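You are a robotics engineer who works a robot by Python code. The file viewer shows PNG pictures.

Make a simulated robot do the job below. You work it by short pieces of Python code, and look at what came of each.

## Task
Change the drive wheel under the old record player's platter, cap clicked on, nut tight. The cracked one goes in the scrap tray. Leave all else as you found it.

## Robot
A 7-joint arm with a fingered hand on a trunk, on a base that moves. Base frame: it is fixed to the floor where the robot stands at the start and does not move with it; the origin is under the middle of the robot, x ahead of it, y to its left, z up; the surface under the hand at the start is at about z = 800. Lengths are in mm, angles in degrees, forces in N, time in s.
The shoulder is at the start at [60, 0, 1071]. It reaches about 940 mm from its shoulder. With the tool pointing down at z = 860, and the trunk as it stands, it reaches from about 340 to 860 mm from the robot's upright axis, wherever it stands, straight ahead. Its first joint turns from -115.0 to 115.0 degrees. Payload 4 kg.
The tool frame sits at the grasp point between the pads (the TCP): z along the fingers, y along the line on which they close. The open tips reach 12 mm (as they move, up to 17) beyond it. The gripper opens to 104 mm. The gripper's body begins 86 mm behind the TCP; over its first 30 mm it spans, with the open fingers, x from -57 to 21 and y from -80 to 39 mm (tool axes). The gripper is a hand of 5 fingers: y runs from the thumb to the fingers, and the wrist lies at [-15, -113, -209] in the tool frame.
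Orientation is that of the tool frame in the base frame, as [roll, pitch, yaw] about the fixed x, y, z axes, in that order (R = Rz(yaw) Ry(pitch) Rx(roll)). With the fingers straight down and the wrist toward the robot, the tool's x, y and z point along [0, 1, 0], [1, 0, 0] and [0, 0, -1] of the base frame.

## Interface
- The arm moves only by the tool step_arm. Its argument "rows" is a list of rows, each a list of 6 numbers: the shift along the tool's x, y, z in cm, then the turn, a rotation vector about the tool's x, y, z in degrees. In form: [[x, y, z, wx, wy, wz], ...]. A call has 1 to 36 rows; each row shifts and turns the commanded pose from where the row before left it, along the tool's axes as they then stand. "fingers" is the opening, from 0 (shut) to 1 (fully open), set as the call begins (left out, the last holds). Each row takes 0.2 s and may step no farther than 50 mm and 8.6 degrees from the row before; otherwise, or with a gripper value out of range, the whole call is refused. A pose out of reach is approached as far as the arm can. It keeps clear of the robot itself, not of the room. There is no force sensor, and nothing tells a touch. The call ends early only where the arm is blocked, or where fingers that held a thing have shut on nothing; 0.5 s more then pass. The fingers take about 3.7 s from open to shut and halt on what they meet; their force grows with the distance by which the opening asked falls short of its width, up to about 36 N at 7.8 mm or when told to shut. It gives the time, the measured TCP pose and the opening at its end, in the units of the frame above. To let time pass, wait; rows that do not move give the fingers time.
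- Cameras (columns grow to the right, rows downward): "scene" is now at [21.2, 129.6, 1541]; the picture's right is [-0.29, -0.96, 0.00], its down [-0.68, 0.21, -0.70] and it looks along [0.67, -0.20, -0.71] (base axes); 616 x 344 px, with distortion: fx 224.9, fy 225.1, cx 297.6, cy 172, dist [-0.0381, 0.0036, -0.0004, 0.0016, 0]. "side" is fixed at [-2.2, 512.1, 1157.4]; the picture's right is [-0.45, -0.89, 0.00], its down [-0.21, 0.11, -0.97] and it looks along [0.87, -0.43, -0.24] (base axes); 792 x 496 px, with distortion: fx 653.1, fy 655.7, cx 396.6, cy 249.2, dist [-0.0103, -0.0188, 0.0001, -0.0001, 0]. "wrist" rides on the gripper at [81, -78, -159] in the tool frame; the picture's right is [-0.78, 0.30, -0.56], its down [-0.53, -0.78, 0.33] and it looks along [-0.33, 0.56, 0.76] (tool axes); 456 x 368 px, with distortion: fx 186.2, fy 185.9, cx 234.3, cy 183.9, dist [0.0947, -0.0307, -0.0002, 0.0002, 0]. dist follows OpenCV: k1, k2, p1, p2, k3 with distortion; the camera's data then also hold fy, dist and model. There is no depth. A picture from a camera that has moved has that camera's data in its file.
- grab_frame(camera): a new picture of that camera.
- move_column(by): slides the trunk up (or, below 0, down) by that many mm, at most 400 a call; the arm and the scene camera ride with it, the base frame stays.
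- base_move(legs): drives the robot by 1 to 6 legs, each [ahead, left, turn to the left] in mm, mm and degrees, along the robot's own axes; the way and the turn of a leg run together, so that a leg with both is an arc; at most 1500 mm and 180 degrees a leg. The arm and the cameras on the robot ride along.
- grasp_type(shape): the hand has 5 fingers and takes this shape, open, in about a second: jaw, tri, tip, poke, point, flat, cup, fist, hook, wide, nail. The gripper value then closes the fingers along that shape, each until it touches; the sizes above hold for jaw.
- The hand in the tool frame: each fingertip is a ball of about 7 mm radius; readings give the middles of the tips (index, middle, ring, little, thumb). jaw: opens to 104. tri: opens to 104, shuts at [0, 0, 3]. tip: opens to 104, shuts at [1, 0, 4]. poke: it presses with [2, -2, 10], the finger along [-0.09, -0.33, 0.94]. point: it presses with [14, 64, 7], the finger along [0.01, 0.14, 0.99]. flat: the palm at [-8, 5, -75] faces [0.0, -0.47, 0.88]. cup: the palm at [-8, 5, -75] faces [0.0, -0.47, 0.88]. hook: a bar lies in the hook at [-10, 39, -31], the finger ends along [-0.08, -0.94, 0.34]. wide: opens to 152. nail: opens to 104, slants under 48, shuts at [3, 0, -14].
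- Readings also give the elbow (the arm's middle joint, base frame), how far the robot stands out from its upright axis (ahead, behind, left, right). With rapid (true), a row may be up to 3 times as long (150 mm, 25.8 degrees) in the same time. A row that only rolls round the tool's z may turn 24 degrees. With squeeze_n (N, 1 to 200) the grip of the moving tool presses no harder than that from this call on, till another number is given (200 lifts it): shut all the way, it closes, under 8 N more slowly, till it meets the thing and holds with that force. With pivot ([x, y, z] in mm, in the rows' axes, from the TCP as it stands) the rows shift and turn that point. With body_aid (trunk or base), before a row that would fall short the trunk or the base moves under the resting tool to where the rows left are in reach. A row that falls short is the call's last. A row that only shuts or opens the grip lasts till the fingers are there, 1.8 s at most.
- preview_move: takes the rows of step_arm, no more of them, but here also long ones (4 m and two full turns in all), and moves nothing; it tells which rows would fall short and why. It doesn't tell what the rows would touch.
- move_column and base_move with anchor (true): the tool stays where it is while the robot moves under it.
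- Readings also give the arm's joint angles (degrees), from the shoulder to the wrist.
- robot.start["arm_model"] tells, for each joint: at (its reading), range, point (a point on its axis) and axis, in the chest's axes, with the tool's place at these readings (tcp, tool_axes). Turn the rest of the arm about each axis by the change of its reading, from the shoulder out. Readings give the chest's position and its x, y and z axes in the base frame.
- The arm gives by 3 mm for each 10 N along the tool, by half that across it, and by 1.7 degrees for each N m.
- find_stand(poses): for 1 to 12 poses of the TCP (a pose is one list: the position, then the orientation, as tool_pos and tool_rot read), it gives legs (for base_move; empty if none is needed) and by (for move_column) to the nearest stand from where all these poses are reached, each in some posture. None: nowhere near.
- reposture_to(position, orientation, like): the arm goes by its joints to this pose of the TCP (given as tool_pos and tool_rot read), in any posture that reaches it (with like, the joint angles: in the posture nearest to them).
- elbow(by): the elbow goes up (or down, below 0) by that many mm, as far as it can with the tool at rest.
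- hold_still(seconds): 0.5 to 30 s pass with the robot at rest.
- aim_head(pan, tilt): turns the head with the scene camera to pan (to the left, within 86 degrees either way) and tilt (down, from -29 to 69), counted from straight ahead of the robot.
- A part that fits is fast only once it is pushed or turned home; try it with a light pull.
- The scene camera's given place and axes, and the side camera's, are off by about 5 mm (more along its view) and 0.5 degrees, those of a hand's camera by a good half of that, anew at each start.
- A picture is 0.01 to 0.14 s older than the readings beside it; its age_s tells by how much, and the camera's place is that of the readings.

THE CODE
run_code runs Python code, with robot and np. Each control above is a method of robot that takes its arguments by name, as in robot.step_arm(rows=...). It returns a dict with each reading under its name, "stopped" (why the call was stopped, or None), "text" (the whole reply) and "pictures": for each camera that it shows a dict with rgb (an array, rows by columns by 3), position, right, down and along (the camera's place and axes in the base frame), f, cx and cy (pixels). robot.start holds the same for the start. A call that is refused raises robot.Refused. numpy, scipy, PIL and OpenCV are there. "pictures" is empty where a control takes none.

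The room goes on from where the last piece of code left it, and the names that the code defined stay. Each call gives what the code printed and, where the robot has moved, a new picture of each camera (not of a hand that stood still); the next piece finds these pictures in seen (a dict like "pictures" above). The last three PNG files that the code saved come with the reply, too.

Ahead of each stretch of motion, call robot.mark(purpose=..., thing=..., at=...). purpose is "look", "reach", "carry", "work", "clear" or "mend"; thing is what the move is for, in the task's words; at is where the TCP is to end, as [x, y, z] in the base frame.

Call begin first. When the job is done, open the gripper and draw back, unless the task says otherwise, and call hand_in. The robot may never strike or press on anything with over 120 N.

Request:
begin()

```text
The code runs in /workdir/runs/start0.
time: 0.0
tool_pos: [479.7, 30.1, 999.1]
tool_rot: [-180.0, 0.0, 89.9]
width: 103.7
shape: jaw
fingertips: [[6.3, 58.5, 2.7], [-10.3, 59.4, 3.9], [-28.1, 59.0, -0.2], [-42.6, 56.9, -19.5], [0.1, -58.5, 2.0]]
joint angles: [-24.5, 4.7, -22.8, 122.8, 1.2, 15.9, 1.4]
elbow: [83.6, 9.0, 1419.4]
trunk travel left (down, up): [-651.0, 339.0]
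robot x, y, heading: [-1.3, -2.1, 0.0]
stands out: [555.0, 276.0, 276.0, 276.0]
chest position: [1.1, 0.8, 1070.1]
chest axes: [[1.0, 0.0, -0.0008], [0.0, 1.0, -0.0007], [0.0008, 0.0007, 1.0]]
head pan, tilt: [-16.9, 45.4]
at 0 s; pictures: scene, wrist, side
```

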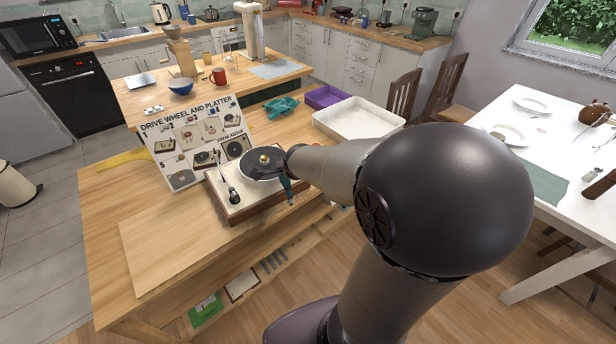

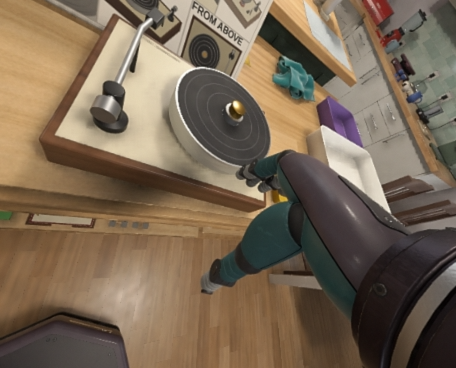

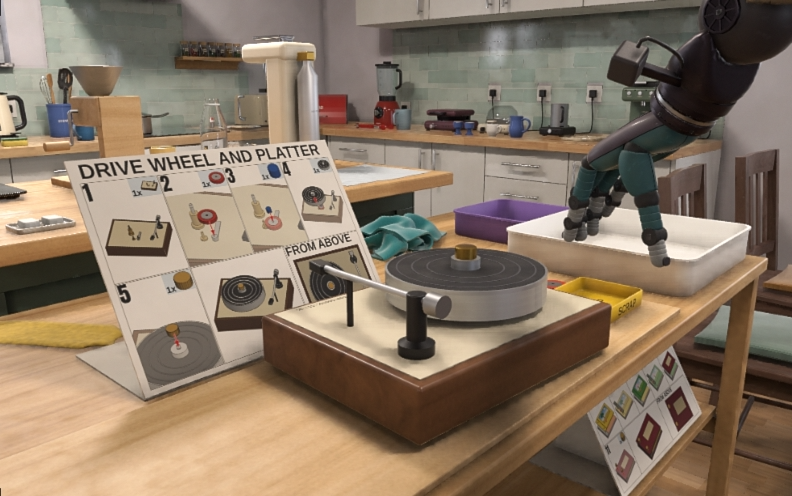

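```python
from PIL import Image
import cv2, json
print(robot.start.keys())
print(robot.start['text'])
print(robot.start['arm_model'])
P=robot.start['pictures']
for k,v in P.items():
    print(k,{a:b for a,b in v.items() if a!='rgb'})
def crop(p,box,s,name):
    im=Image.fromarray(p['rgb']).crop(box)
    im=im.resize((int(im.width*s),int(im.height*s)),Image.BICUBIC); im.save(name)
crop(P['side'],(60,130,390,410),4,'a.png')
crop(P['side'],(360,190,700,400),4,'b.png')
crop(P['scene'],(120,70,420,260),4,'c.png')
```

```text
dict_keys(['stopped', 'text', 'time', 'tool_pos', 'tool_rot', 'width', 'shape', 'fingertips', 'joint angles', 'elbow', 'trunk travel left (down, up)', 'robot x, y, heading', 'stands out', 'chest position', 'chest axes', 'head pan, tilt', 'pictures', 'arm_model'])
time: 0.0
tool_pos: [479.7, 30.1, 999.1]
tool_rot: [-180.0, 0.0, 89.9]
width: 103.7
shape: jaw
fingertips: [[6.3, 58.5, 2.7], [-10.3, 59.4, 3.9], [-28.1, 59.0, -0.2], [-42.6, 56.9, -19.5], [0.1, -58.5, 2.0]]
joint angles: [-24.5, 4.7, -22.8, 122.8, 1.2, 15.9, 1.4]
elbow: [83.6, 9.0, 1419.4]
trunk travel left (down, up): [-651.0, 339.0]
robot x, y, heading: [-1.3, -2.1, 0.0]
stands out: [555.0, 276.0, 276.0, 276.0]
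chest position: [1.1, 0.8, 1070.1]
chest axes: [[1.0, 0.0, -0.0008], [0.0, 1.0, -0.0007], [0.0008, 0.0007, 1.0]]
head pan, tilt: [-16.9, 45.4]
{'at': [-24.53, 4.66, -22.8, 122.85, 1.17, 15.87, 1.39], 'range': [[-112.0, 112.0], [-18.0, 155.0], [-147.0, 147.0], [2.0, 152.0], [-164.0, 164.0], [-115.0, 115.0], [-172.0, 172.0]], 'point': [[59.2, -0.7, -99.8], [59.1, -0.7, 0.2], [66.8, 2.7, 104.8], [84.7, 10.8, 349.0], [174.1, 11.5, 281.5], [363.9, 13.0, 138.0], [406.1, 13.0, 82.2]], 'axis': [[0.0008, 0.0007, -1.0], [-0.4151, 0.9098, 0.0003], [0.0731, 0.033, 0.9968], [-0.0313, 0.999, -0.0308], [0.7978, 0.0064, -0.6028], [-0.019, 0.9997, -0.0145], [0.6027, -0.0002, -0.798]], 'slides': [False, False, False, False, False, False, False], 'tcp': [477.6, 28.0, -71.1], 'tool_axes': [[0.0004, 1.0, 0.0001], [1.0, -0.0004, 0.0011], [0.0011, 0.0001, -1.0]]}
scene {'position': array([  21.2,  129.6, 1541. ]), 'right': array([-2.910e-01, -9.567e-01,  9.000e-04]), 'down': array([-0.6813,  0.2065, -0.7023]), 'along': array([ 0.6717, -0.205 , -0.7119]), 'f': 224.9, 'cx': 297.6, 'cy': 172.0, 'fy': 225.1, 'dist': array([-0.0381,  0.0036, -0.0004,  0.0016,  0.    ]), 'model': 'radial', 'age_s': 0.043}
wrist {'position': array([ 400.3,  111. , 1157.5]), 'right': array([ 0.2952, -0.7751,  0.5585]), 'down': array([-0.7773, -0.5348, -0.3313]), 'along': array([ 0.5555, -0.3364, -0.7604]), 'f': 186.2, 'cx': 234.3, 'cy': 183.9, 'fy': 185.9, 'dist': array([ 0.0947, -0.0307, -0.0002,  0.0002,  0.    ]), 'model': 'radial', 'age_s': 0.028}
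side {'position': array([  -2.2,  512.1, 1157.4]), 'right': array([-0.4463, -0.8949,  0.    ]), 'down': array([-0.2135,  0.1065, -0.9711]), 'along': array([ 0.8691, -0.4334, -0.2386]), 'f': 653.1, 'cx': 396.6, 'cy': 249.2, 'fy': 655.7, 'dist': array([-0.0103, -0.0188,  0.0001, -0.0001,  0.    ]), 'model': 'radial', 'age_s': 0.032}
at 0 s; pictures: a.png, b.png, c.png
```

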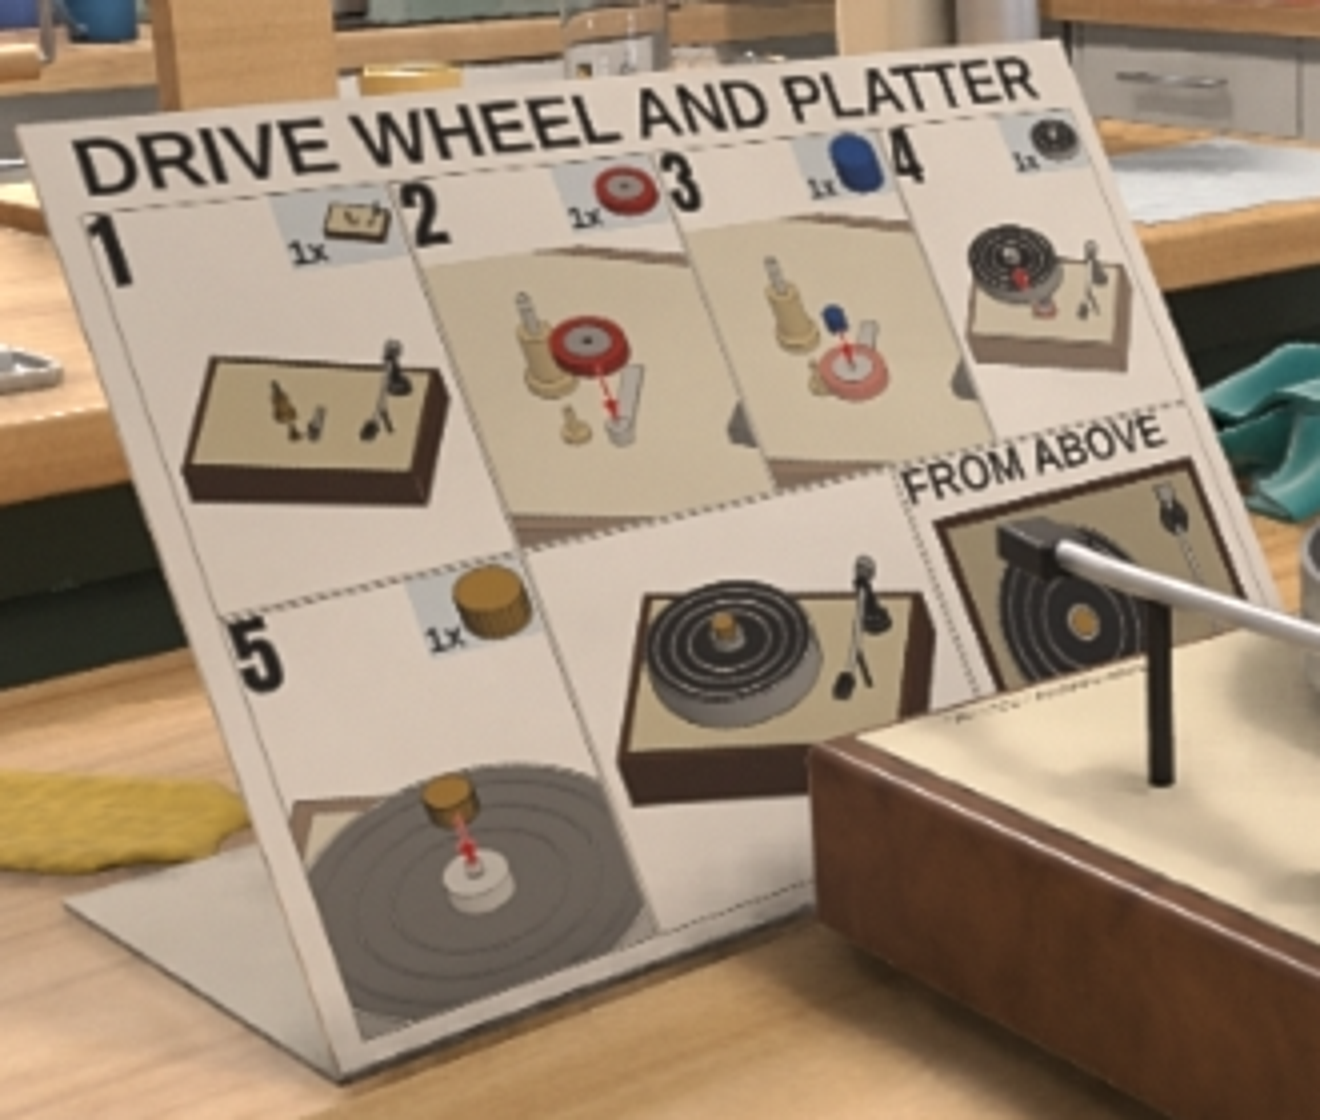

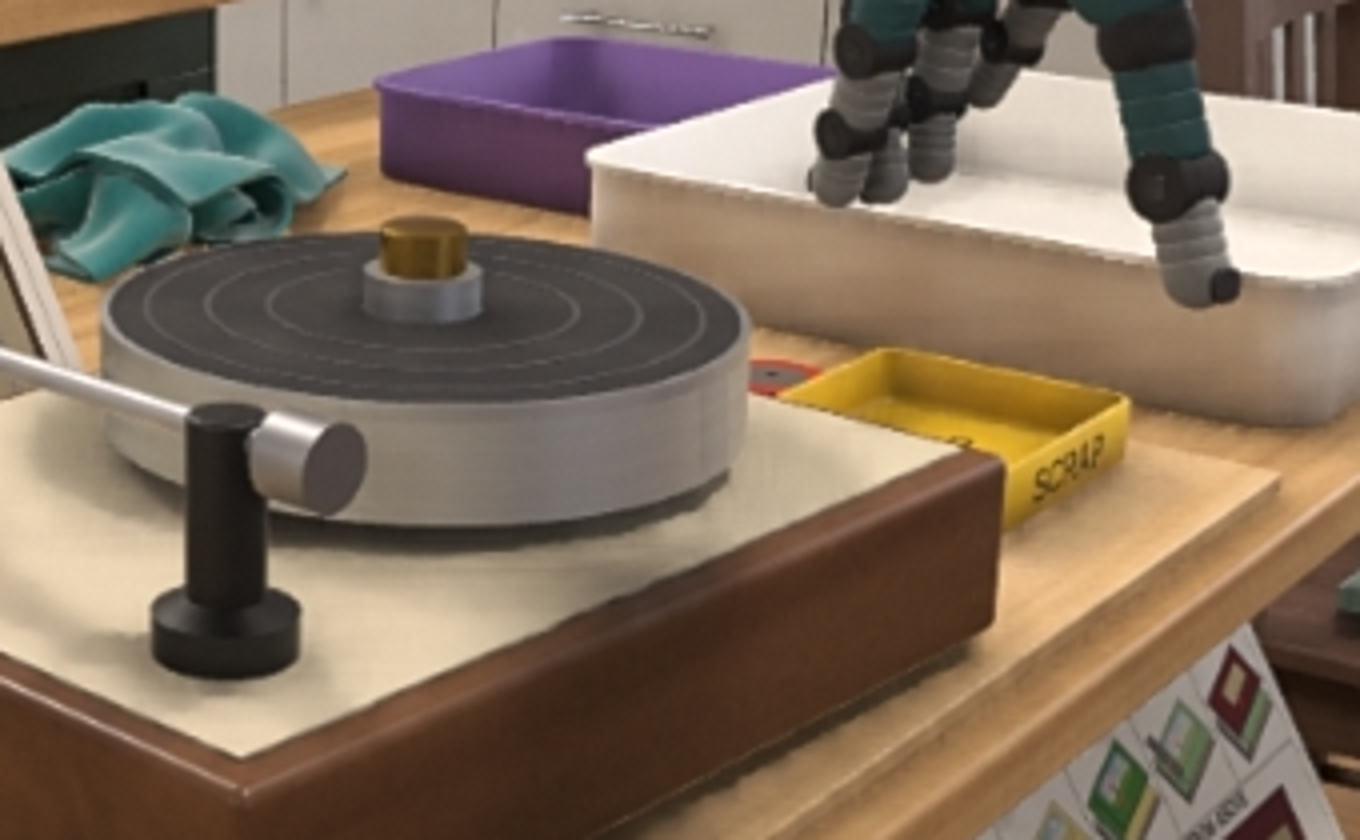

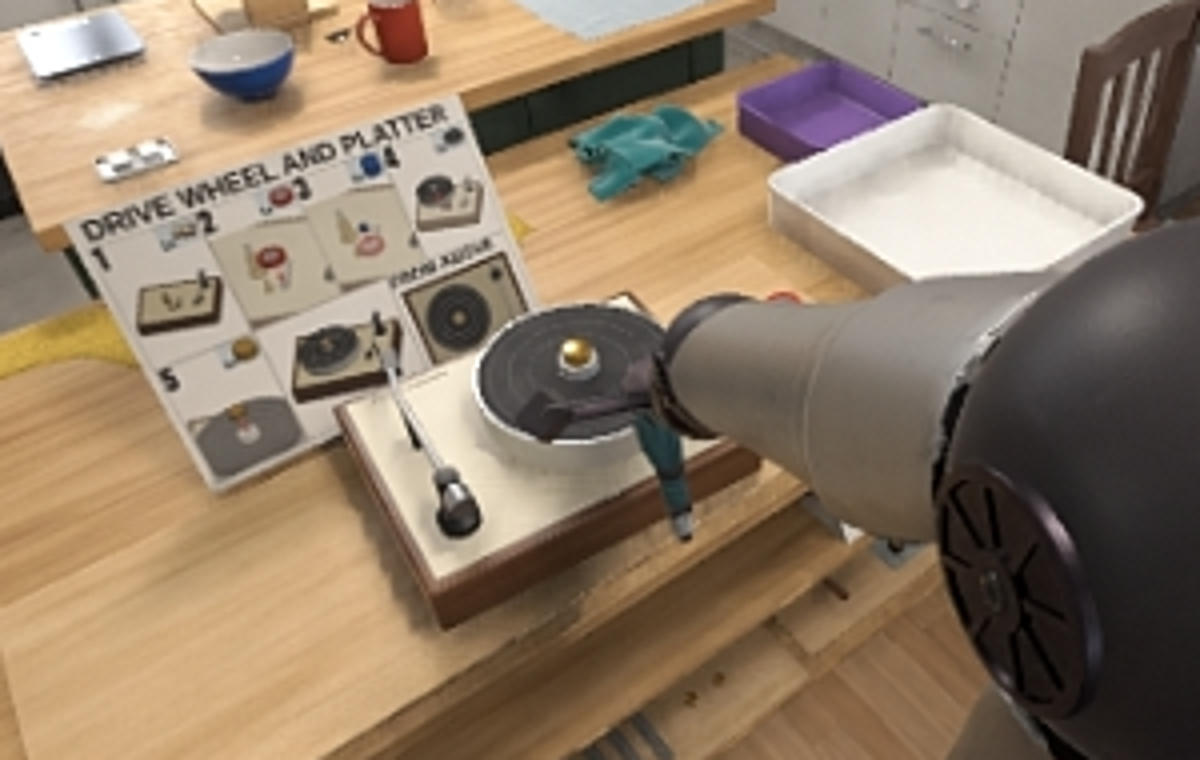

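```python
from PIL import ImageDraw
from scipy.spatial.transform import Rotation as Rot
from scipy.optimize import least_squares
def Kof(p): return np.array([[p['f'],0,p['cx']],[0,p.get('fy',p['f']),p['cy']],[0,0,1.]])
def Rof(p): return np.array([p['right'],p['down'],p['along']],float)
def ray(p,uv):
    n=cv2.undistortPointsIter(np.array([[uv]],float),Kof(p),np.array(p['dist'],float),None,None,(3,50,1e-9))[0,0]
    d=Rof(p).T@np.array([n[0],n[1],1.]); return np.array(p['position'],float),d/np.linalg.norm(d)
def proj(p,X):
    X=np.atleast_2d(np.array(X,float)); c=(X-p['position'])@Rof(p).T
    uv,_=cv2.projectPoints(c,np.zeros(3),np.zeros(3),Kof(p),np.array(p['dist'],float)); return uv[:,0,:]
def onz(p,uv,z):
    o,d=ray(p,uv); return o+d*(z-o[2])/d[2]
def tri(obs):
    A=np.zeros((3,3));b=np.zeros(3)
    for p,uv in obs:
        o,d=ray(p,uv);M=np.eye(3)-np.outer(d,d);A+=M;b+=M@o
    X=np.linalg.solve(A,b)
    return X,[np.round(proj(p,X)[0]-uv,1) for p,uv in obs]
def zoom(p,box,s,name,pts=None,grid=10,lines=None):
    x0,y0,x1,y1=box
    im=Image.fromarray(p['rgb']).crop(box).resize((int((x1-x0)*s),int((y1-y0)*s)),Image.BICUBIC)
    d=ImageDraw.Draw(im)
    f=lambda u,v:((u-x0+.5)*s,(v-y0+.5)*s)
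    if grid:
        for u in range((x0//grid+1)*grid,x1,grid):
            X=f(u,0)[0]; d.line([X,0,X,8],fill=(255,255,0)); d.text((X+2,8),str(u),fill=(255,0,0))
        for v in range((y0//grid+1)*grid,y1,grid):
            Y=f(0,v)[1]; d.line([0,Y,8,Y],fill=(255,255,0)); d.text((10,Y-5),str(v),fill=(255,0,0))
        for u in range((x0//grid+1)*grid,x1,grid):
            for v in range((y0//grid+1)*grid,y1,grid):
                X,Y=f(u,v); d.point([(X,Y),(X+1,Y),(X,Y+1),(X+1,Y+1)],fill=(0,255,255))
    if pts is not None:
        for u,v in pts:
            X,Y=f(u,v); d.ellipse([X-1.5,Y-1.5,X+1.5,Y+1.5],fill=(0,255,0))
    if lines is not None:
        for L in lines: d.line([f(u,v) for u,v in L],fill=(0,255,0))
    im.save(name); return im
np.set_printoptions(precision=2,suppress=True)
P0=P
zoom(P['side'],(435,230,500,285),16,'a.png',grid=5)
zoom(P['wrist'],(160,55,290,185),8,'b.png')
zoom(P['scene'],(230,135,300,195),14,'c.png',grid=5)
```

```text
at 0 s; pictures: a.png, b.png, c.png
```

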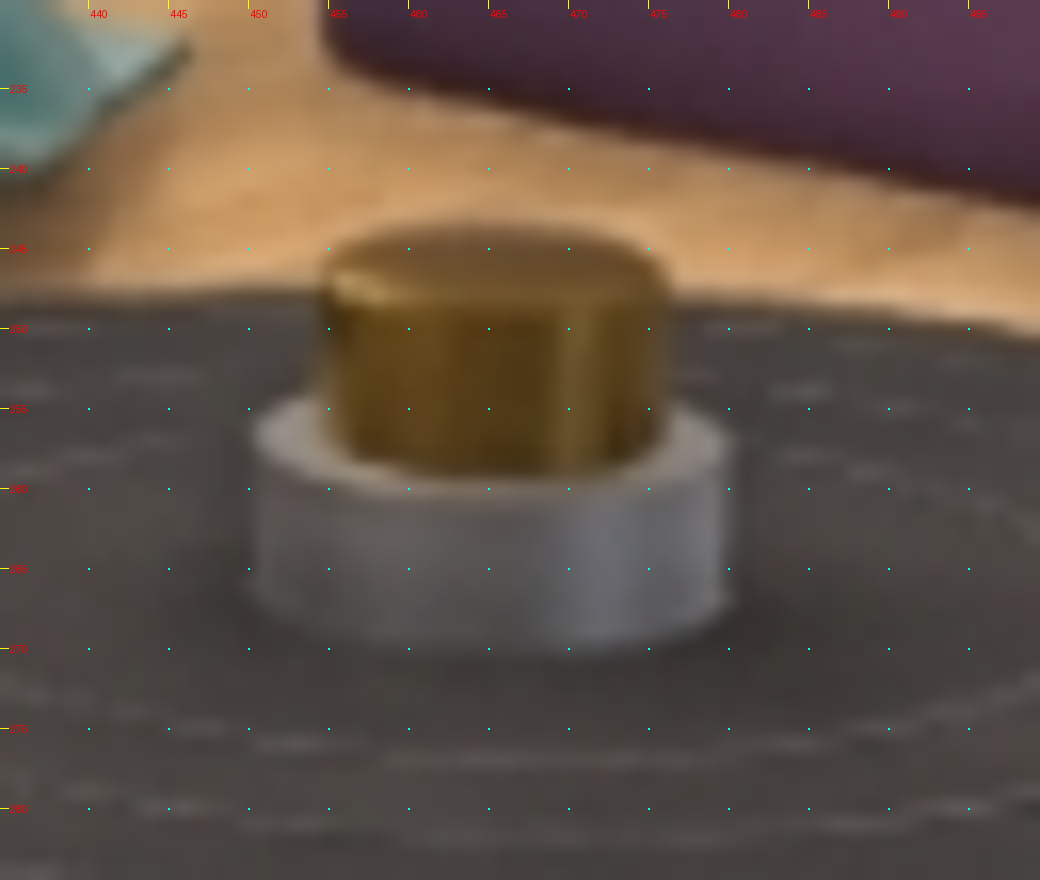

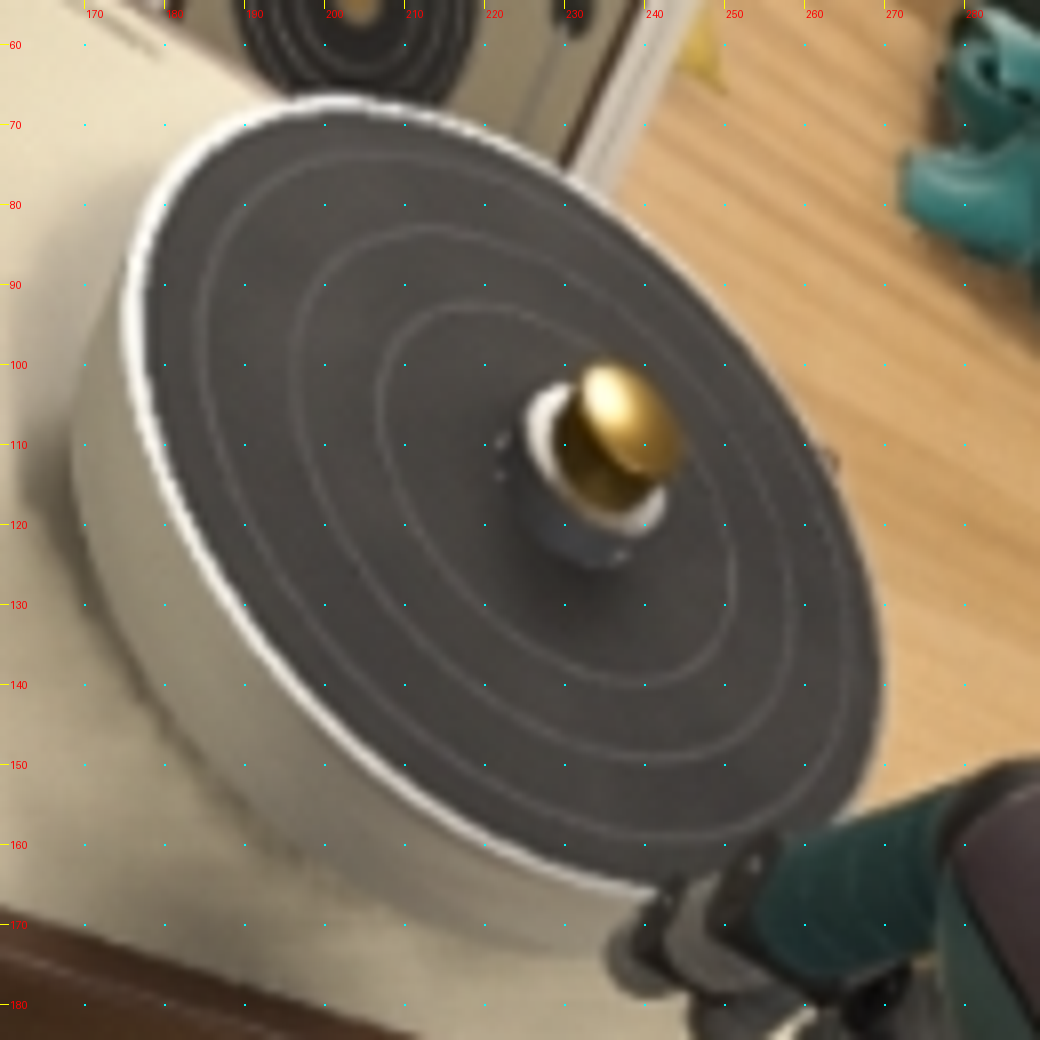

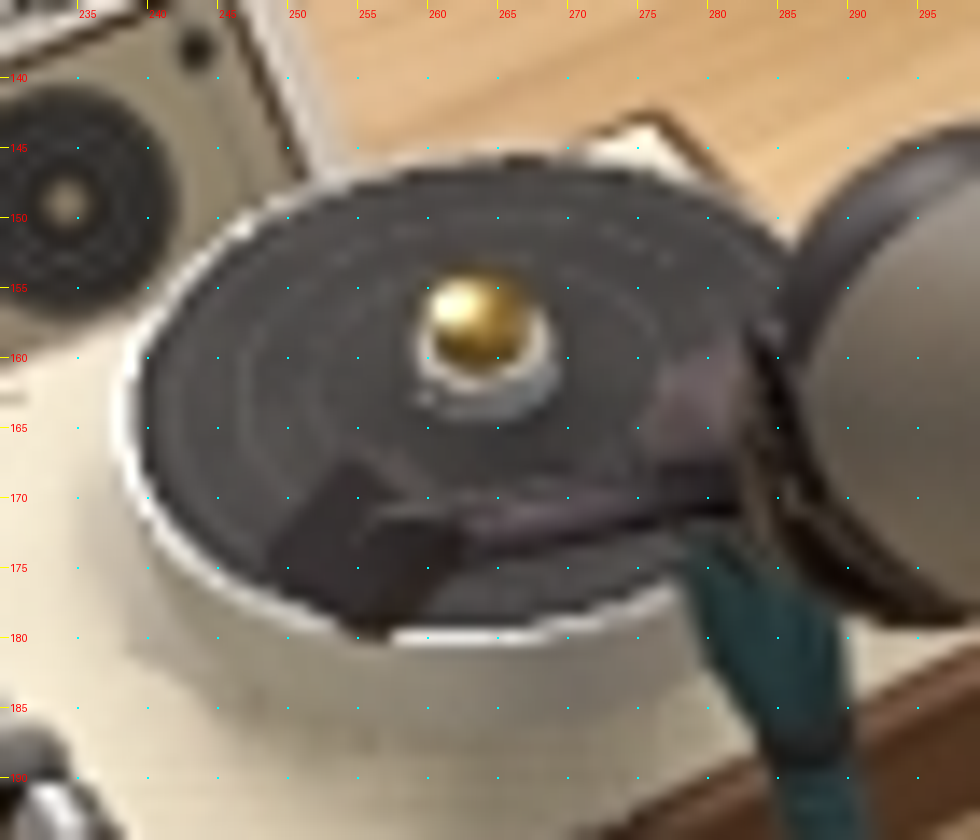

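```python
S,W,C=P['side'],P['wrist'],P['scene']
X,r=tri([(S,(465.5,246.2)),(W,(238.3,106.8)),(C,(263.7,156.8))]);print(X,r)
d=np.dot(X-S['position'],S['along']); print(d, 21.6*d/653, 29.7*d/653,162*d/653)
zoom(P['side'],(250,230,700,460),3,'a.png',grid=20)
zoom(P['wrist'],(20,0,300,230),4.5,'b.png',grid=20)
zoom(P['scene'],(100,110,360,310),5,'c.png',grid=20)
```

```text
[688.96  66.32 958.64] [array([1.3, 1.4]), array([ 1.1, -0.7]), array([-0.5,  0.1])]
841.3141516901394 27.82907454288976 38.26497749647341 208.71805907167317
at 0 s; pictures: a.png, b.png, c.png
```

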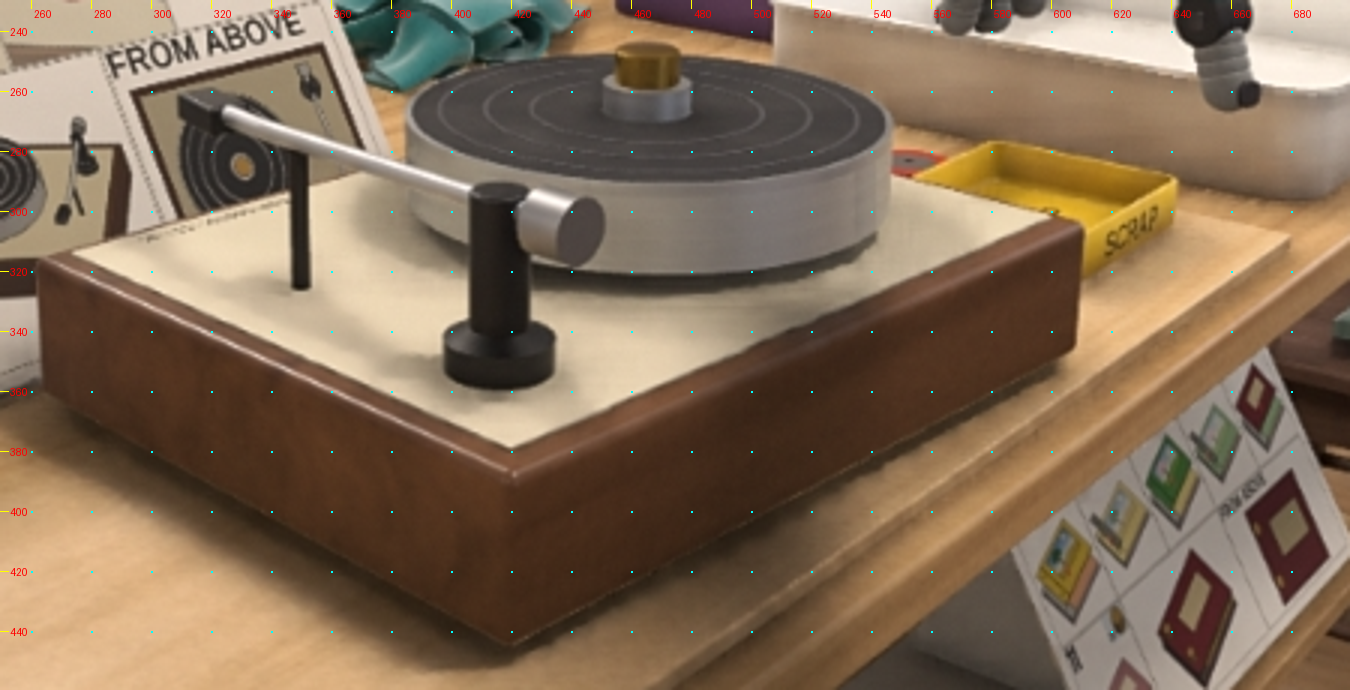

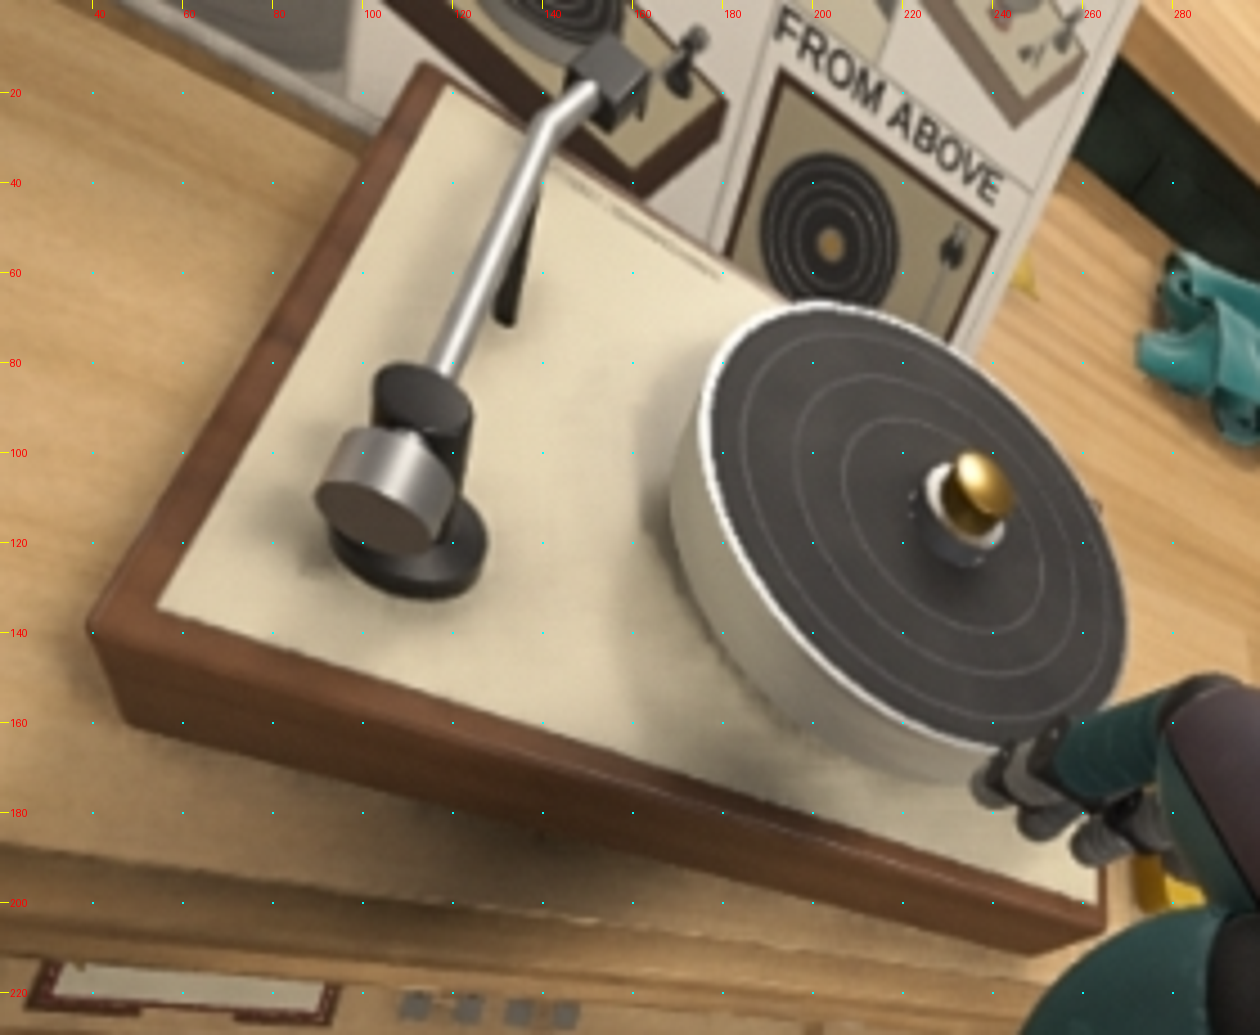

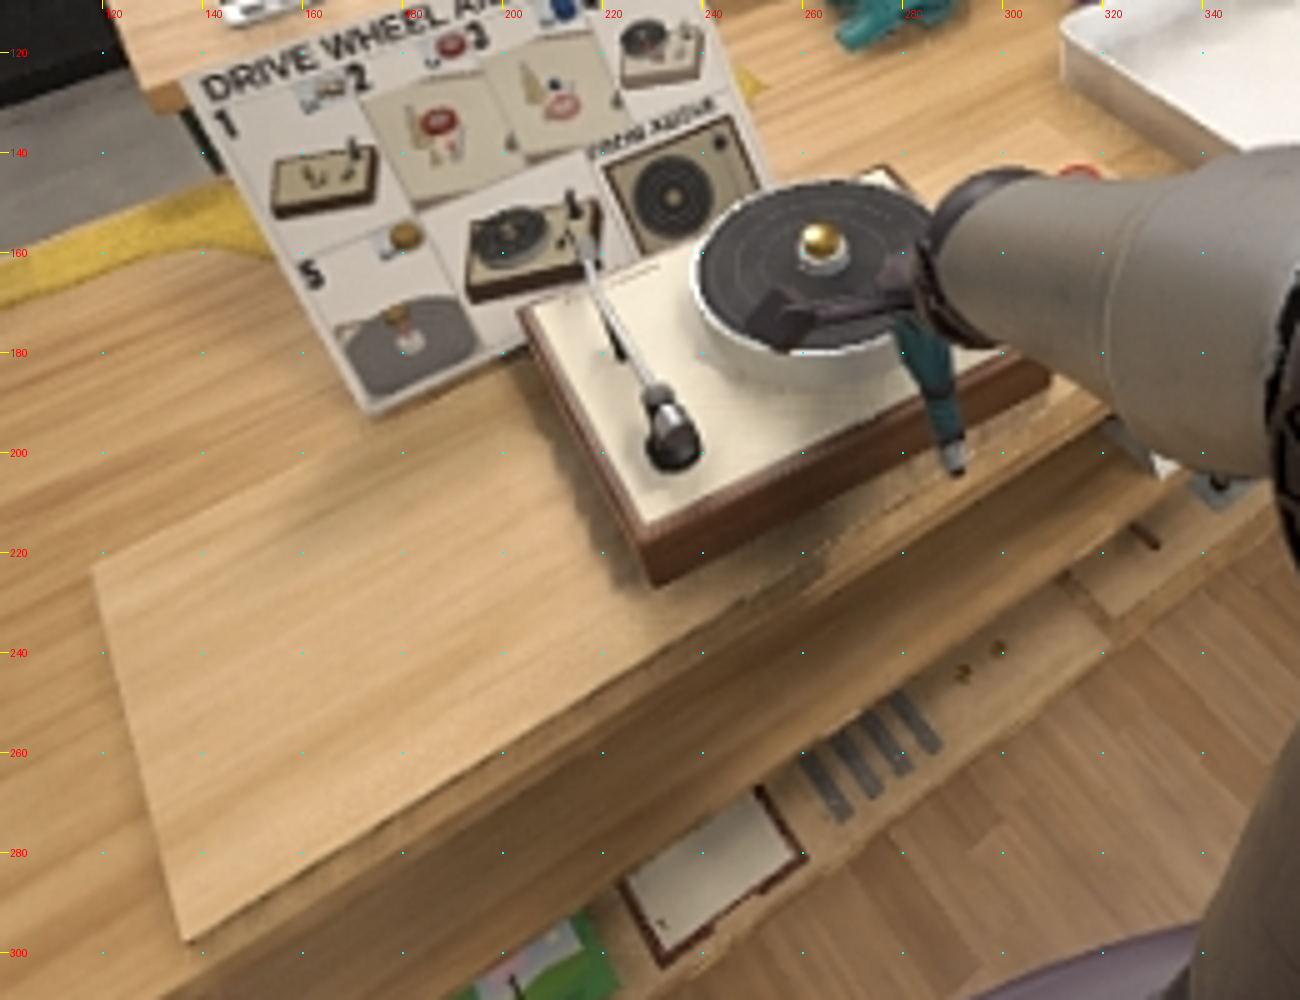

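```python
print('deck near-left',tri([(S,(420,378.5)),(W,(54.2,134.2)),(C,(229,214))]))
print('deck far-left',tri([(S,(273.5,313.7)),(W,(118.5,18)),(C,(205.5,172))]))
print('deck near-right',tri([(S,(600,302)),(W,(263.3,201))]))
print('rest foot',tri([(S,(350,325)),(W,(131.8,70.5)),(C,(223.5,181))]))
print('pillar top',tri([(S,(416,293.3)),(W,(113,87.5))]))
print('plinth bottom',tri([(S,(420,444.5)),(W,(47.5,160)),(C,(230.5,227))]))
print('card bl',tri([(S,(145.5,400)),(C,(174,192.5))]))
print('card tl',tri([(S,(64,161)),(C,(135.5,124.5))]))
print('card tr',tri([(S,(325,140)),(C,(234.5,93))]))
for z in (800,810,820):
    print(z,'board',onz(C,(118,223),z),onz(C,(137,297.5),z),onz(C,(308,134),z),onz(S,(679.5,308),z),'wheel',onz(S,(552.5,283.5),z+10),onz(C,(315.5,146),z+10))
for uv in [(581,277),(642,289),(555,289)]: print(onz(S,uv,845))
```

```text
deck near-left (array([513.11, 228.79, 883.61]), [array([0.8, 0.2]), array([ 0.1, -1.4]), array([0.1, 0.3])])
deck far-left (array([752.99, 304.7 , 883.84]), [array([1.3, 2. ]), array([-0.7, -2. ]), array([ 0.1, -0.2])])
deck near-right (array([601.26, -82.32, 889.47]), [array([-0.9, -0.1]), array([0.2, 0.5])])
rest foot (array([675.2 , 235.08, 884.62]), [array([0.7, 1.1]), array([-0. , -2.6]), array([0.4, 0.4])])
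pillar top (array([569.13, 203.07, 949.42]), [array([1.3, 1.3]), array([-0.3, -1.9])])
plinth bottom (array([500.57, 236.48, 821.61]), [array([-0.6, -0.4]), array([-0.6, -0.9]), array([0.5, 0.2])])
card bl (array([755.82, 461.9 , 802.33]), [array([1.4, 1. ]), array([-0.4, -0.2])])
card tl (array([ 893.6 ,  517.78, 1069.85]), [array([2.2, 1.7]), array([-0.9, -0.4])])
card tr (array([1035.6 ,  124.96, 1071.32]), [array([1.7, 1.5]), array([-0.7, -0.5])])
800 board [656.97 662.98 800.  ] [348.52 542.22 800.  ] [ 987.23 -225.31  800.  ] [ 717.21 -378.99  800.  ] wheel [ 899.59 -258.01  810.  ] [ 864.14 -223.92  810.  ]
810 board [648.39 655.78 810.  ] [344.1  536.65 810.  ] [ 974.19 -220.52  810.  ] [ 697.08 -354.06  810.  ] wheel [ 873.63 -235.84  820.  ] [ 852.61 -219.08  820.  ]
820 board [639.81 648.58 820.  ] [339.68 531.08 820.  ] [ 961.16 -215.73  820.  ] [ 676.95 -329.12  820.  ] wheel [ 847.68 -213.68  830.  ] [ 841.07 -214.25  830.  ]
[ 817.19 -249.14  845.  ]
[ 720.   -289.62  845.  ]
[ 782.84 -164.12  845.  ]
at 0 s; pictures: none, as the robot has not moved
```

```python
def Rz(th): # hand heading th: direction of tool y in the base; fingers down
    return Rot.from_euler('xyz',[180,0,90+th],degrees=True).as_matrix()
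def rows_between(poses):
    rows=[]
    for (p0,R0),(p1,R1) in zip(poses[:-1],poses[1:]):
        d=R0.T@(np.array(p1)-np.array(p0))/10; w=Rot.from_matrix(R0.T@R1).as_rotvec(degrees=True)
        rows.append([float(v) for v in (*d,*w)])
    return rows
cmd=(np.array([480.,30,1000]),Rz(0))
# base outline from the wrist picture
for z in (150,250,300):
    print(z,[onz(W,uv,z)[:2] for uv in [(57,314),(90,314),(120,328),(127,360),(0,345)]])
    print(z,[onz(C,uv,z)[:2] for uv in [(263,335),(268,325),(300,305),(335,295)]])
def prev(shift,sign):
    t=np.array([689,66,962.])-shift
    poses=[cmd,(t,Rz(0))]+[(t,Rz(sign*a)) for a in range(10,200,10)]
    r=robot.preview_move(rows=rows_between(poses)); return r
for sh in ([0,0,0],[130,0,0],[130,0,120]):
    for s in (1,-1):
        r=prev(np.array(sh),s); print(sh,s,r['text'][:700])
```

```text
150 [array([252.49, 113.64]), array([275.2 ,  21.44]), array([ 259.89, -100.46]), array([ 181.22, -180.49]), array([145.78, 197.28])]
150 [array([261.97, 241.67]), array([298.23, 207.66]), array([341.11,  17.77]), array([ 332.03, -188.06])]
250 [array([267.16, 113.38]), array([287.62,  30.33]), array([273.82, -79.47]), array([ 202.97, -151.56]), array([171.05, 188.72])]
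250 [array([244.66, 233.61]), array([278.31, 202.05]), array([318.11,  25.81]), array([ 309.68, -165.22])]
300 [array([274.49, 113.25]), array([293.82,  34.78]), array([280.79, -68.98]), array([ 213.84, -137.09]), array([183.68, 184.44])]
300 [array([236.01, 229.58]), array([268.36, 199.24]), array([306.61,  29.83]), array([ 298.51, -153.81])]
[0, 0, 0] 1 would fall short: row 14, 15, 16, 17, 18, 19, 20 (row 14: joint 4, 6 at its end (1 is at the shoulder); short by 1.0 mm and 13.0 degrees; no clear posture reaches the last pose from here; it does with the base 100.0 mm ahead and 0.0 to the left; it does with the tool turned by [5.0, -30.0, 0.0] degrees about the base axes; with body_aid the robot looks for a place from which the rows are in reach)
fingertips at the last pose, as now bent (base frame): [[631.0, 49.0, 958.0], [627.0, 65.0, 957.0], [625.0, 82.0, 961.0], [624.0, 97.0, 980.0], [746.0, 75.0, 959.0]]
[0, 0, 0] -1 would fall short: row 14, 15, 16, 17, 18, 19, 20 (row 14: joint 6 at its end (1 is at the shoulder); short by 3.0 mm and 10.0 degrees; no clear posture reaches the last pose from here; it does with the base 100.0 mm ahead and 0.0 to the left and the trunk moved by 150.0; it does with the tool turned by [-5.0, -30.0, 0.0] degrees about the base axes; with body_aid the robot looks for a place from which the rows are in reach)
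fingertips at the last pose, as now bent (base frame): [[629.0, 69.0, 958.0], [631.0, 86.0, 957.0], [634.0, 102.0, 961.0], [639.0, 117.0, 980.0], [746.0, 54.0, 959.0]]
[130, 0, 0] 1 every row is in reach
fingertips at the last pose, as now bent (base frame): [[501.0, 49.0, 958.0], [497.0, 65.0, 957.0], [495.0, 82.0, 961.0], [494.0, 97.0, 980.0], [616.0, 75.0, 959.0]]
[130, 0, 0] -1 would fall short: row 20 (row 20: joint 6, 7 at its end (1 is at the shoulder); short by 2.0 mm and 5.0 degrees; another posture of the arm reaches the last pose; with body_aid the robot looks for a place from which the rows are in reach)
fingertips at the last pose, as now bent (base frame): [[499.0, 69.0, 958.0], [501.0, 86.0, 957.0], [504.0, 103.0, 961.0], [509.0, 117.0, 980.0], [616.0, 54.0, 959.0]]
[130, 0, 120] 1 every row is in reach
fingertips at the last pose, as now bent (base frame): [[501.0, 49.0, 838.0], [498.0, 65.0, 837.0], [495.0, 82.0, 841.0], [494.0, 97.0, 860.0], [616.0, 75.0, 839.0]]
[130, 0, 120] -1 every row is in reach
fingertips at the last pose, as now bent (base frame): [[499.0, 69.0, 838.0], [501.0, 86.0, 837.0], [504.0, 102.0, 841.0], [509.0, 117.0, 860.0], [616.0, 54.0, 839.0]]
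at 0 s; pictures: scene, wrist, side
```

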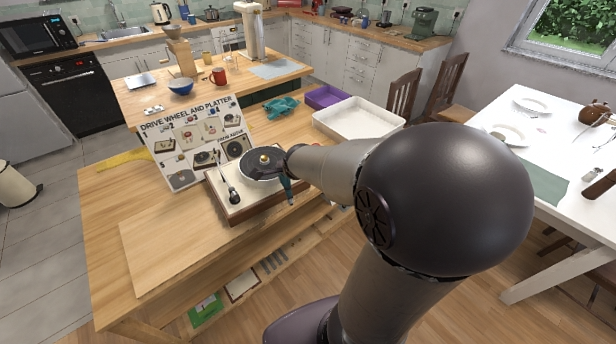

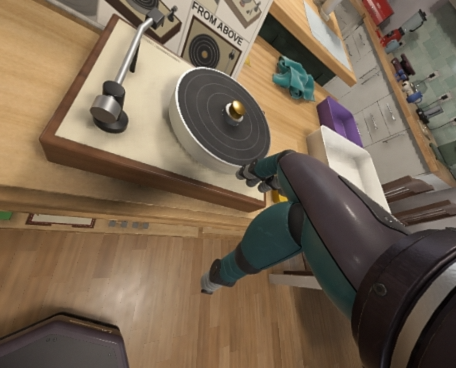

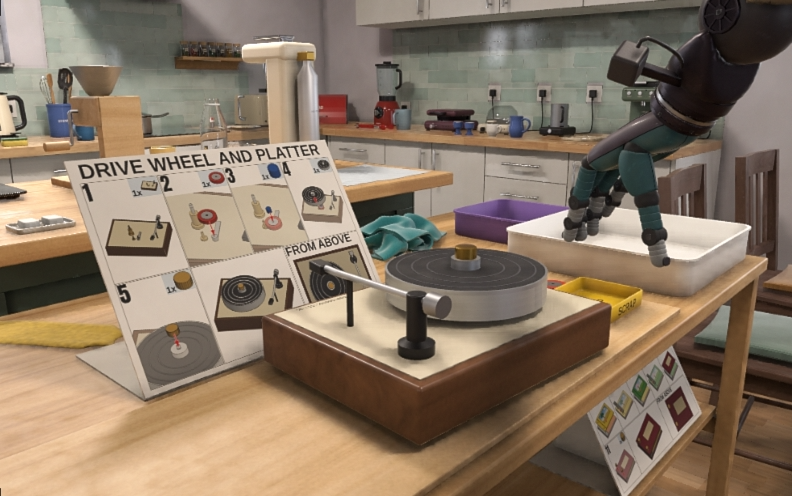

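```python
robot.mark(purpose="reach",thing="nut",at=[600,30,1000])
r=robot.base_move(legs=[[120,0,0]]); print(r['text'])
r=robot.grasp_type(shape='tri'); print(r['text'])
last=r
```

```text
time: 1.6
tool_pos: [596.7, 30.4, 998.4]
tool_rot: [-179.9, 0.0, 90.0]
width: 103.7
shape: jaw
fingertips: [[6.3, 58.5, 2.7], [-10.3, 59.4, 3.9], [-28.1, 59.0, -0.2], [-42.6, 56.9, -19.5], [0.1, -58.5, 2.0]]
joint angles: [-24.5, 4.7, -22.8, 122.8, 1.2, 15.9, 1.3]
elbow: [201.0, 13.2, 1419.3]
trunk travel left (down, up): [-651.0, 339.0]
robot x, y, heading: [116.3, -0.6, 0.0]
stands out: [556.0, 276.0, 276.0, 276.0]
chest position: [117.9, 0.9, 1071.8]
chest axes: [[1.0, 0.0019, -0.0011], [-0.0019, 1.0, -0.0007], [0.001, 0.0007, 1.0]]
head pan, tilt: [-16.9, 45.4]
time: 2.5
tool_pos: [596.6, 30.3, 998.5]
tool_rot: [-179.9, 0.0, 90.0]
width: 102.0
shape: tri
fingertips: [[9.1, 58.2, 2.6], [-9.5, 58.4, 4.2], [-24.6, -6.3, -50.0], [-36.7, -7.3, -55.7], [-0.2, -60.0, 1.2]]
joint angles: [-24.5, 4.7, -22.8, 122.8, 1.1, 15.9, 1.4]
elbow: [201.0, 13.2, 1419.3]
trunk travel left (down, up): [-651.0, 339.0]
robot x, y, heading: [116.5, -0.6, 0.0]
stands out: [555.0, 276.0, 276.0, 276.0]
chest position: [117.9, 0.9, 1071.8]
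chest axes: [[1.0, 0.0019, -0.0008], [-0.0019, 1.0, -0.0007], [0.0008, 0.0007, 1.0]]
head pan, tilt: [-16.9, 45.4]
at 3 s; pictures: scene, wrist, side
```

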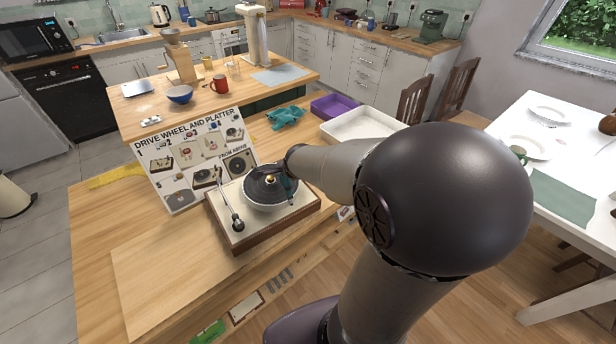

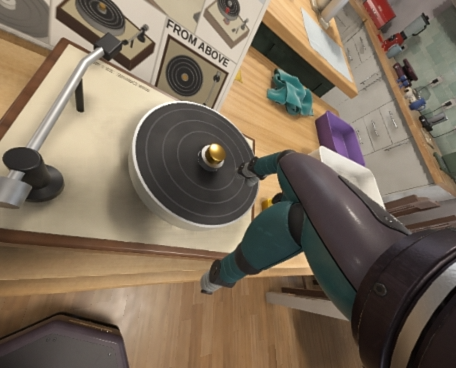

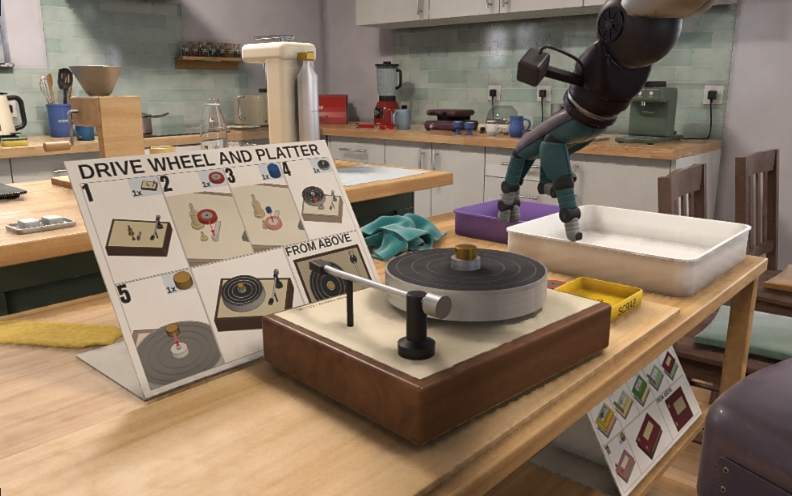

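```python
LOG=[]
def pose_of(r): return np.array(r['tool_pos'],float),Rot.from_euler('xyz',r['tool_rot'],degrees=True).as_matrix()
def snap(tag,r=None):
    r=r or last
    pics={c:robot.grab_frame(camera=c)['pictures'][c] for c in ('scene','wrist','side')}
    e=dict(tag=tag,r={k:v for k,v in r.items() if k!='pictures'},**pics); LOG.append(e); return e
LOG.append(dict(tag='start',r=robot.start,**P0))
snap('stand')
def heading(R): return np.degrees(np.arctan2(R[1,1],R[0,1]))
def brief(r):
    p,R=pose_of(r)
    print('t',r['time'],'pos',p,'rot',r['tool_rot'],'th %.1f'%heading(R),'w',r['width'],'stop',r['stopped'],'\n  err',p-cmd[0],Rot.from_matrix(R@cmd[1].T).as_rotvec(degrees=True),'tips',[r['fingertips'][i] for i in (0,1,4)],'\n  q',r['joint angles'],'chest',r['chest position'])
def run(poses,**kw):
    global cmd,last
    rows=rows_between([cmd]+poses)
    last=robot.step_arm(rows=rows,**kw); cmd=(np.array(poses[-1][0],float),poses[-1][1]); brief(last)
    if last['stopped']: print(last['text'])
    return last
from scipy.ndimage import gaussian_filter1d
def path(way,step=35,ang=8,blend=12,nmin=1):
    """way: list of (x,y,z,heading), the first is the present one; rounded corners, eased ends"""
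    Wp=np.array(way,float)
    seg=np.maximum(np.linalg.norm(np.diff(Wp[:,:3],axis=0),axis=1)/step,abs(np.diff(Wp[:,3]))/ang)
    s=np.r_[0,np.cumsum(seg)]; T=s[-1]
    u=np.linspace(0,T,1001); D=np.stack([np.interp(u,s,Wp[:,i]) for i in range(4)],1)
    if len(Wp)>2 and blend:
        sg=blend/step/T*1000; E=np.vstack([2*D[0]-D[:0:-1],D,2*D[-1]-D[-2::-1]]); D=gaussian_filter1d(E,sg,axis=0)[1000:2001]
    n=max(int(np.ceil(T+1.0)),nmin)
    v=np.ones(n)
    if n>2: v[0]=v[-1]=.5
    t=np.cumsum(v)/v.sum()*T
    Q=np.stack([np.interp(t,u,D[:,i]) for i in range(4)],1); Q[-1]=Wp[-1]
    return [(q[:3],Rz(q[3])) for q in Q]
cmd=pose_of(last); TH=0.
def go(*way,step=35,ang=8,blend=12,nmin=1,dry=False,**kw):
    global TH
    ps=path([(*cmd[0],TH)]+list(way),step,ang,blend,nmin)
    if dry:
        print(len(ps),robot.preview_move(rows=rows_between([cmd]+ps))['text']); return ps
    r=run(ps,**kw); TH=way[-1][3]; return r
go((689,66,990,-135),dry=True)
robot.mark(purpose="reach",thing="nut",at=[689,66,990])
go((689,66,990,-135),fingers=0.45)
e=snap('over nut')
```

```text
18 every row is in reach
fingertips at the last pose, as now bent (base frame): [[653.0, 18.0, 988.0], [639.0, 30.0, 987.0], [675.0, 89.0, 1042.0], [667.0, 97.0, 1047.0], [730.0, 108.0, 989.0]]
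t 6.9 pos [686.4  67.2 990.7] rot [-180.0, -0.4, -44.9] th -134.9 w 46.5 stop None 
  err [-2.6  1.2  0.7] [-0.28 -0.28  0.1 ] tips [[9.4, 30.0, 4.0], [-8.9, 30.8, 4.5], [0.1, -30.5, 3.2]] 
  q [-34.8, 54.9, -42.9, 57.9, 7.9, 103.9, 133.2] chest [118.0, 1.1, 1070.7]
at 7 s; pictures: scene, wrist, side
```

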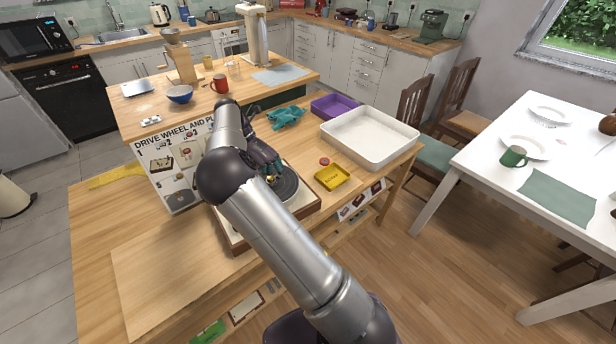

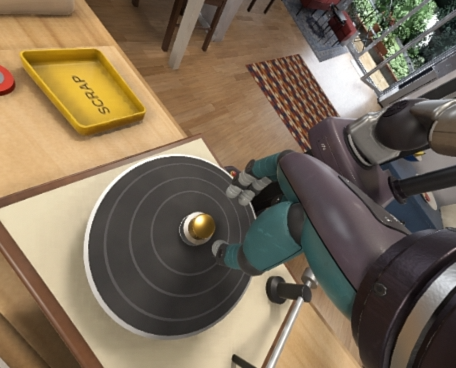

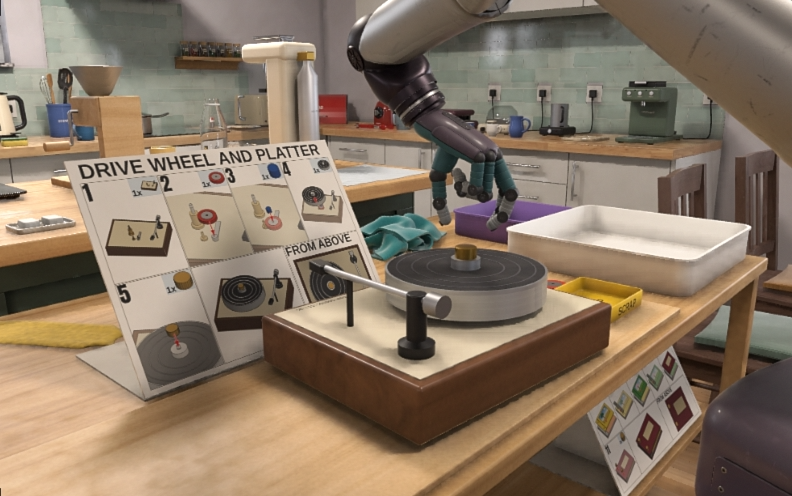

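```python
from scipy.ndimage import map_coordinates
def circ(c,r,n=90):
    a=np.linspace(0,2*np.pi,n,endpoint=False); return np.c_[c[0]+r*np.cos(a),c[1]+r*np.sin(a),np.full(n,c[2])]
def rect(p,c,z,half,res=0.25):
    g=np.arange(-half,half,res); A,B=np.meshgrid(g,g) # image right = -y, down = -x
    X=np.c_[c[0]-B.ravel(),c[1]-A.ravel(),np.full(A.size,z)]
    uv=proj(p,X).astype(np.float32)
    return cv2.remap(p['rgb'],uv[:,0].reshape(A.shape),uv[:,1].reshape(A.shape),cv2.INTER_CUBIC)
ims=[rect(l['wrist'],(689,66),932,120,.5) for l in LOG]+[rect(LOG[0]['side'],(689,66),932,120,.5)]
im=Image.fromarray(np.vstack([np.hstack(ims[:2]),np.hstack(ims[2:])])); d=ImageDraw.Draw(im)
for cx in (240,720):
    for cy in (240,720):
        for rr in (50,70,90): d.ellipse([cx-2*rr,cy-2*rr,cx+2*rr,cy+2*rr],outline=(0,255,0))
im.save('a.png')
zoom(e['wrist'],(165,160,275,280),9,'b.png',pts=proj(e['wrist'],pose_of(e['r'])[0]+np.array(e['r']['fingertips'])@pose_of(e['r'])[1].T))
zoom(e['side'],(420,180,530,280),10,'c.png',pts=proj(e['side'],pose_of(e['r'])[0]+np.array(e['r']['fingertips'])@pose_of(e['r'])[1].T))
for l in LOG:
    p,R=pose_of(l['r']); print(R.T@(l['wrist']['position']-p), (Rof(l['wrist'])@R).ravel()*100)
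```

```text
[  80.76  -79.54 -158.4 ] [-77.46  29.66 -55.85 -53.62 -77.64  33.13 -33.54  55.61  76.04]
[  80.7   -79.08 -159.16] [-77.44  29.77 -55.82 -53.75 -77.51  33.23 -33.37  55.73  76.02]
[  80.86  -79.62 -157.54] [-77.47  29.74 -55.8  -53.68 -77.56  33.2  -33.41  55.68  76.06]
at 7 s; pictures: a.png, b.png, c.png
```

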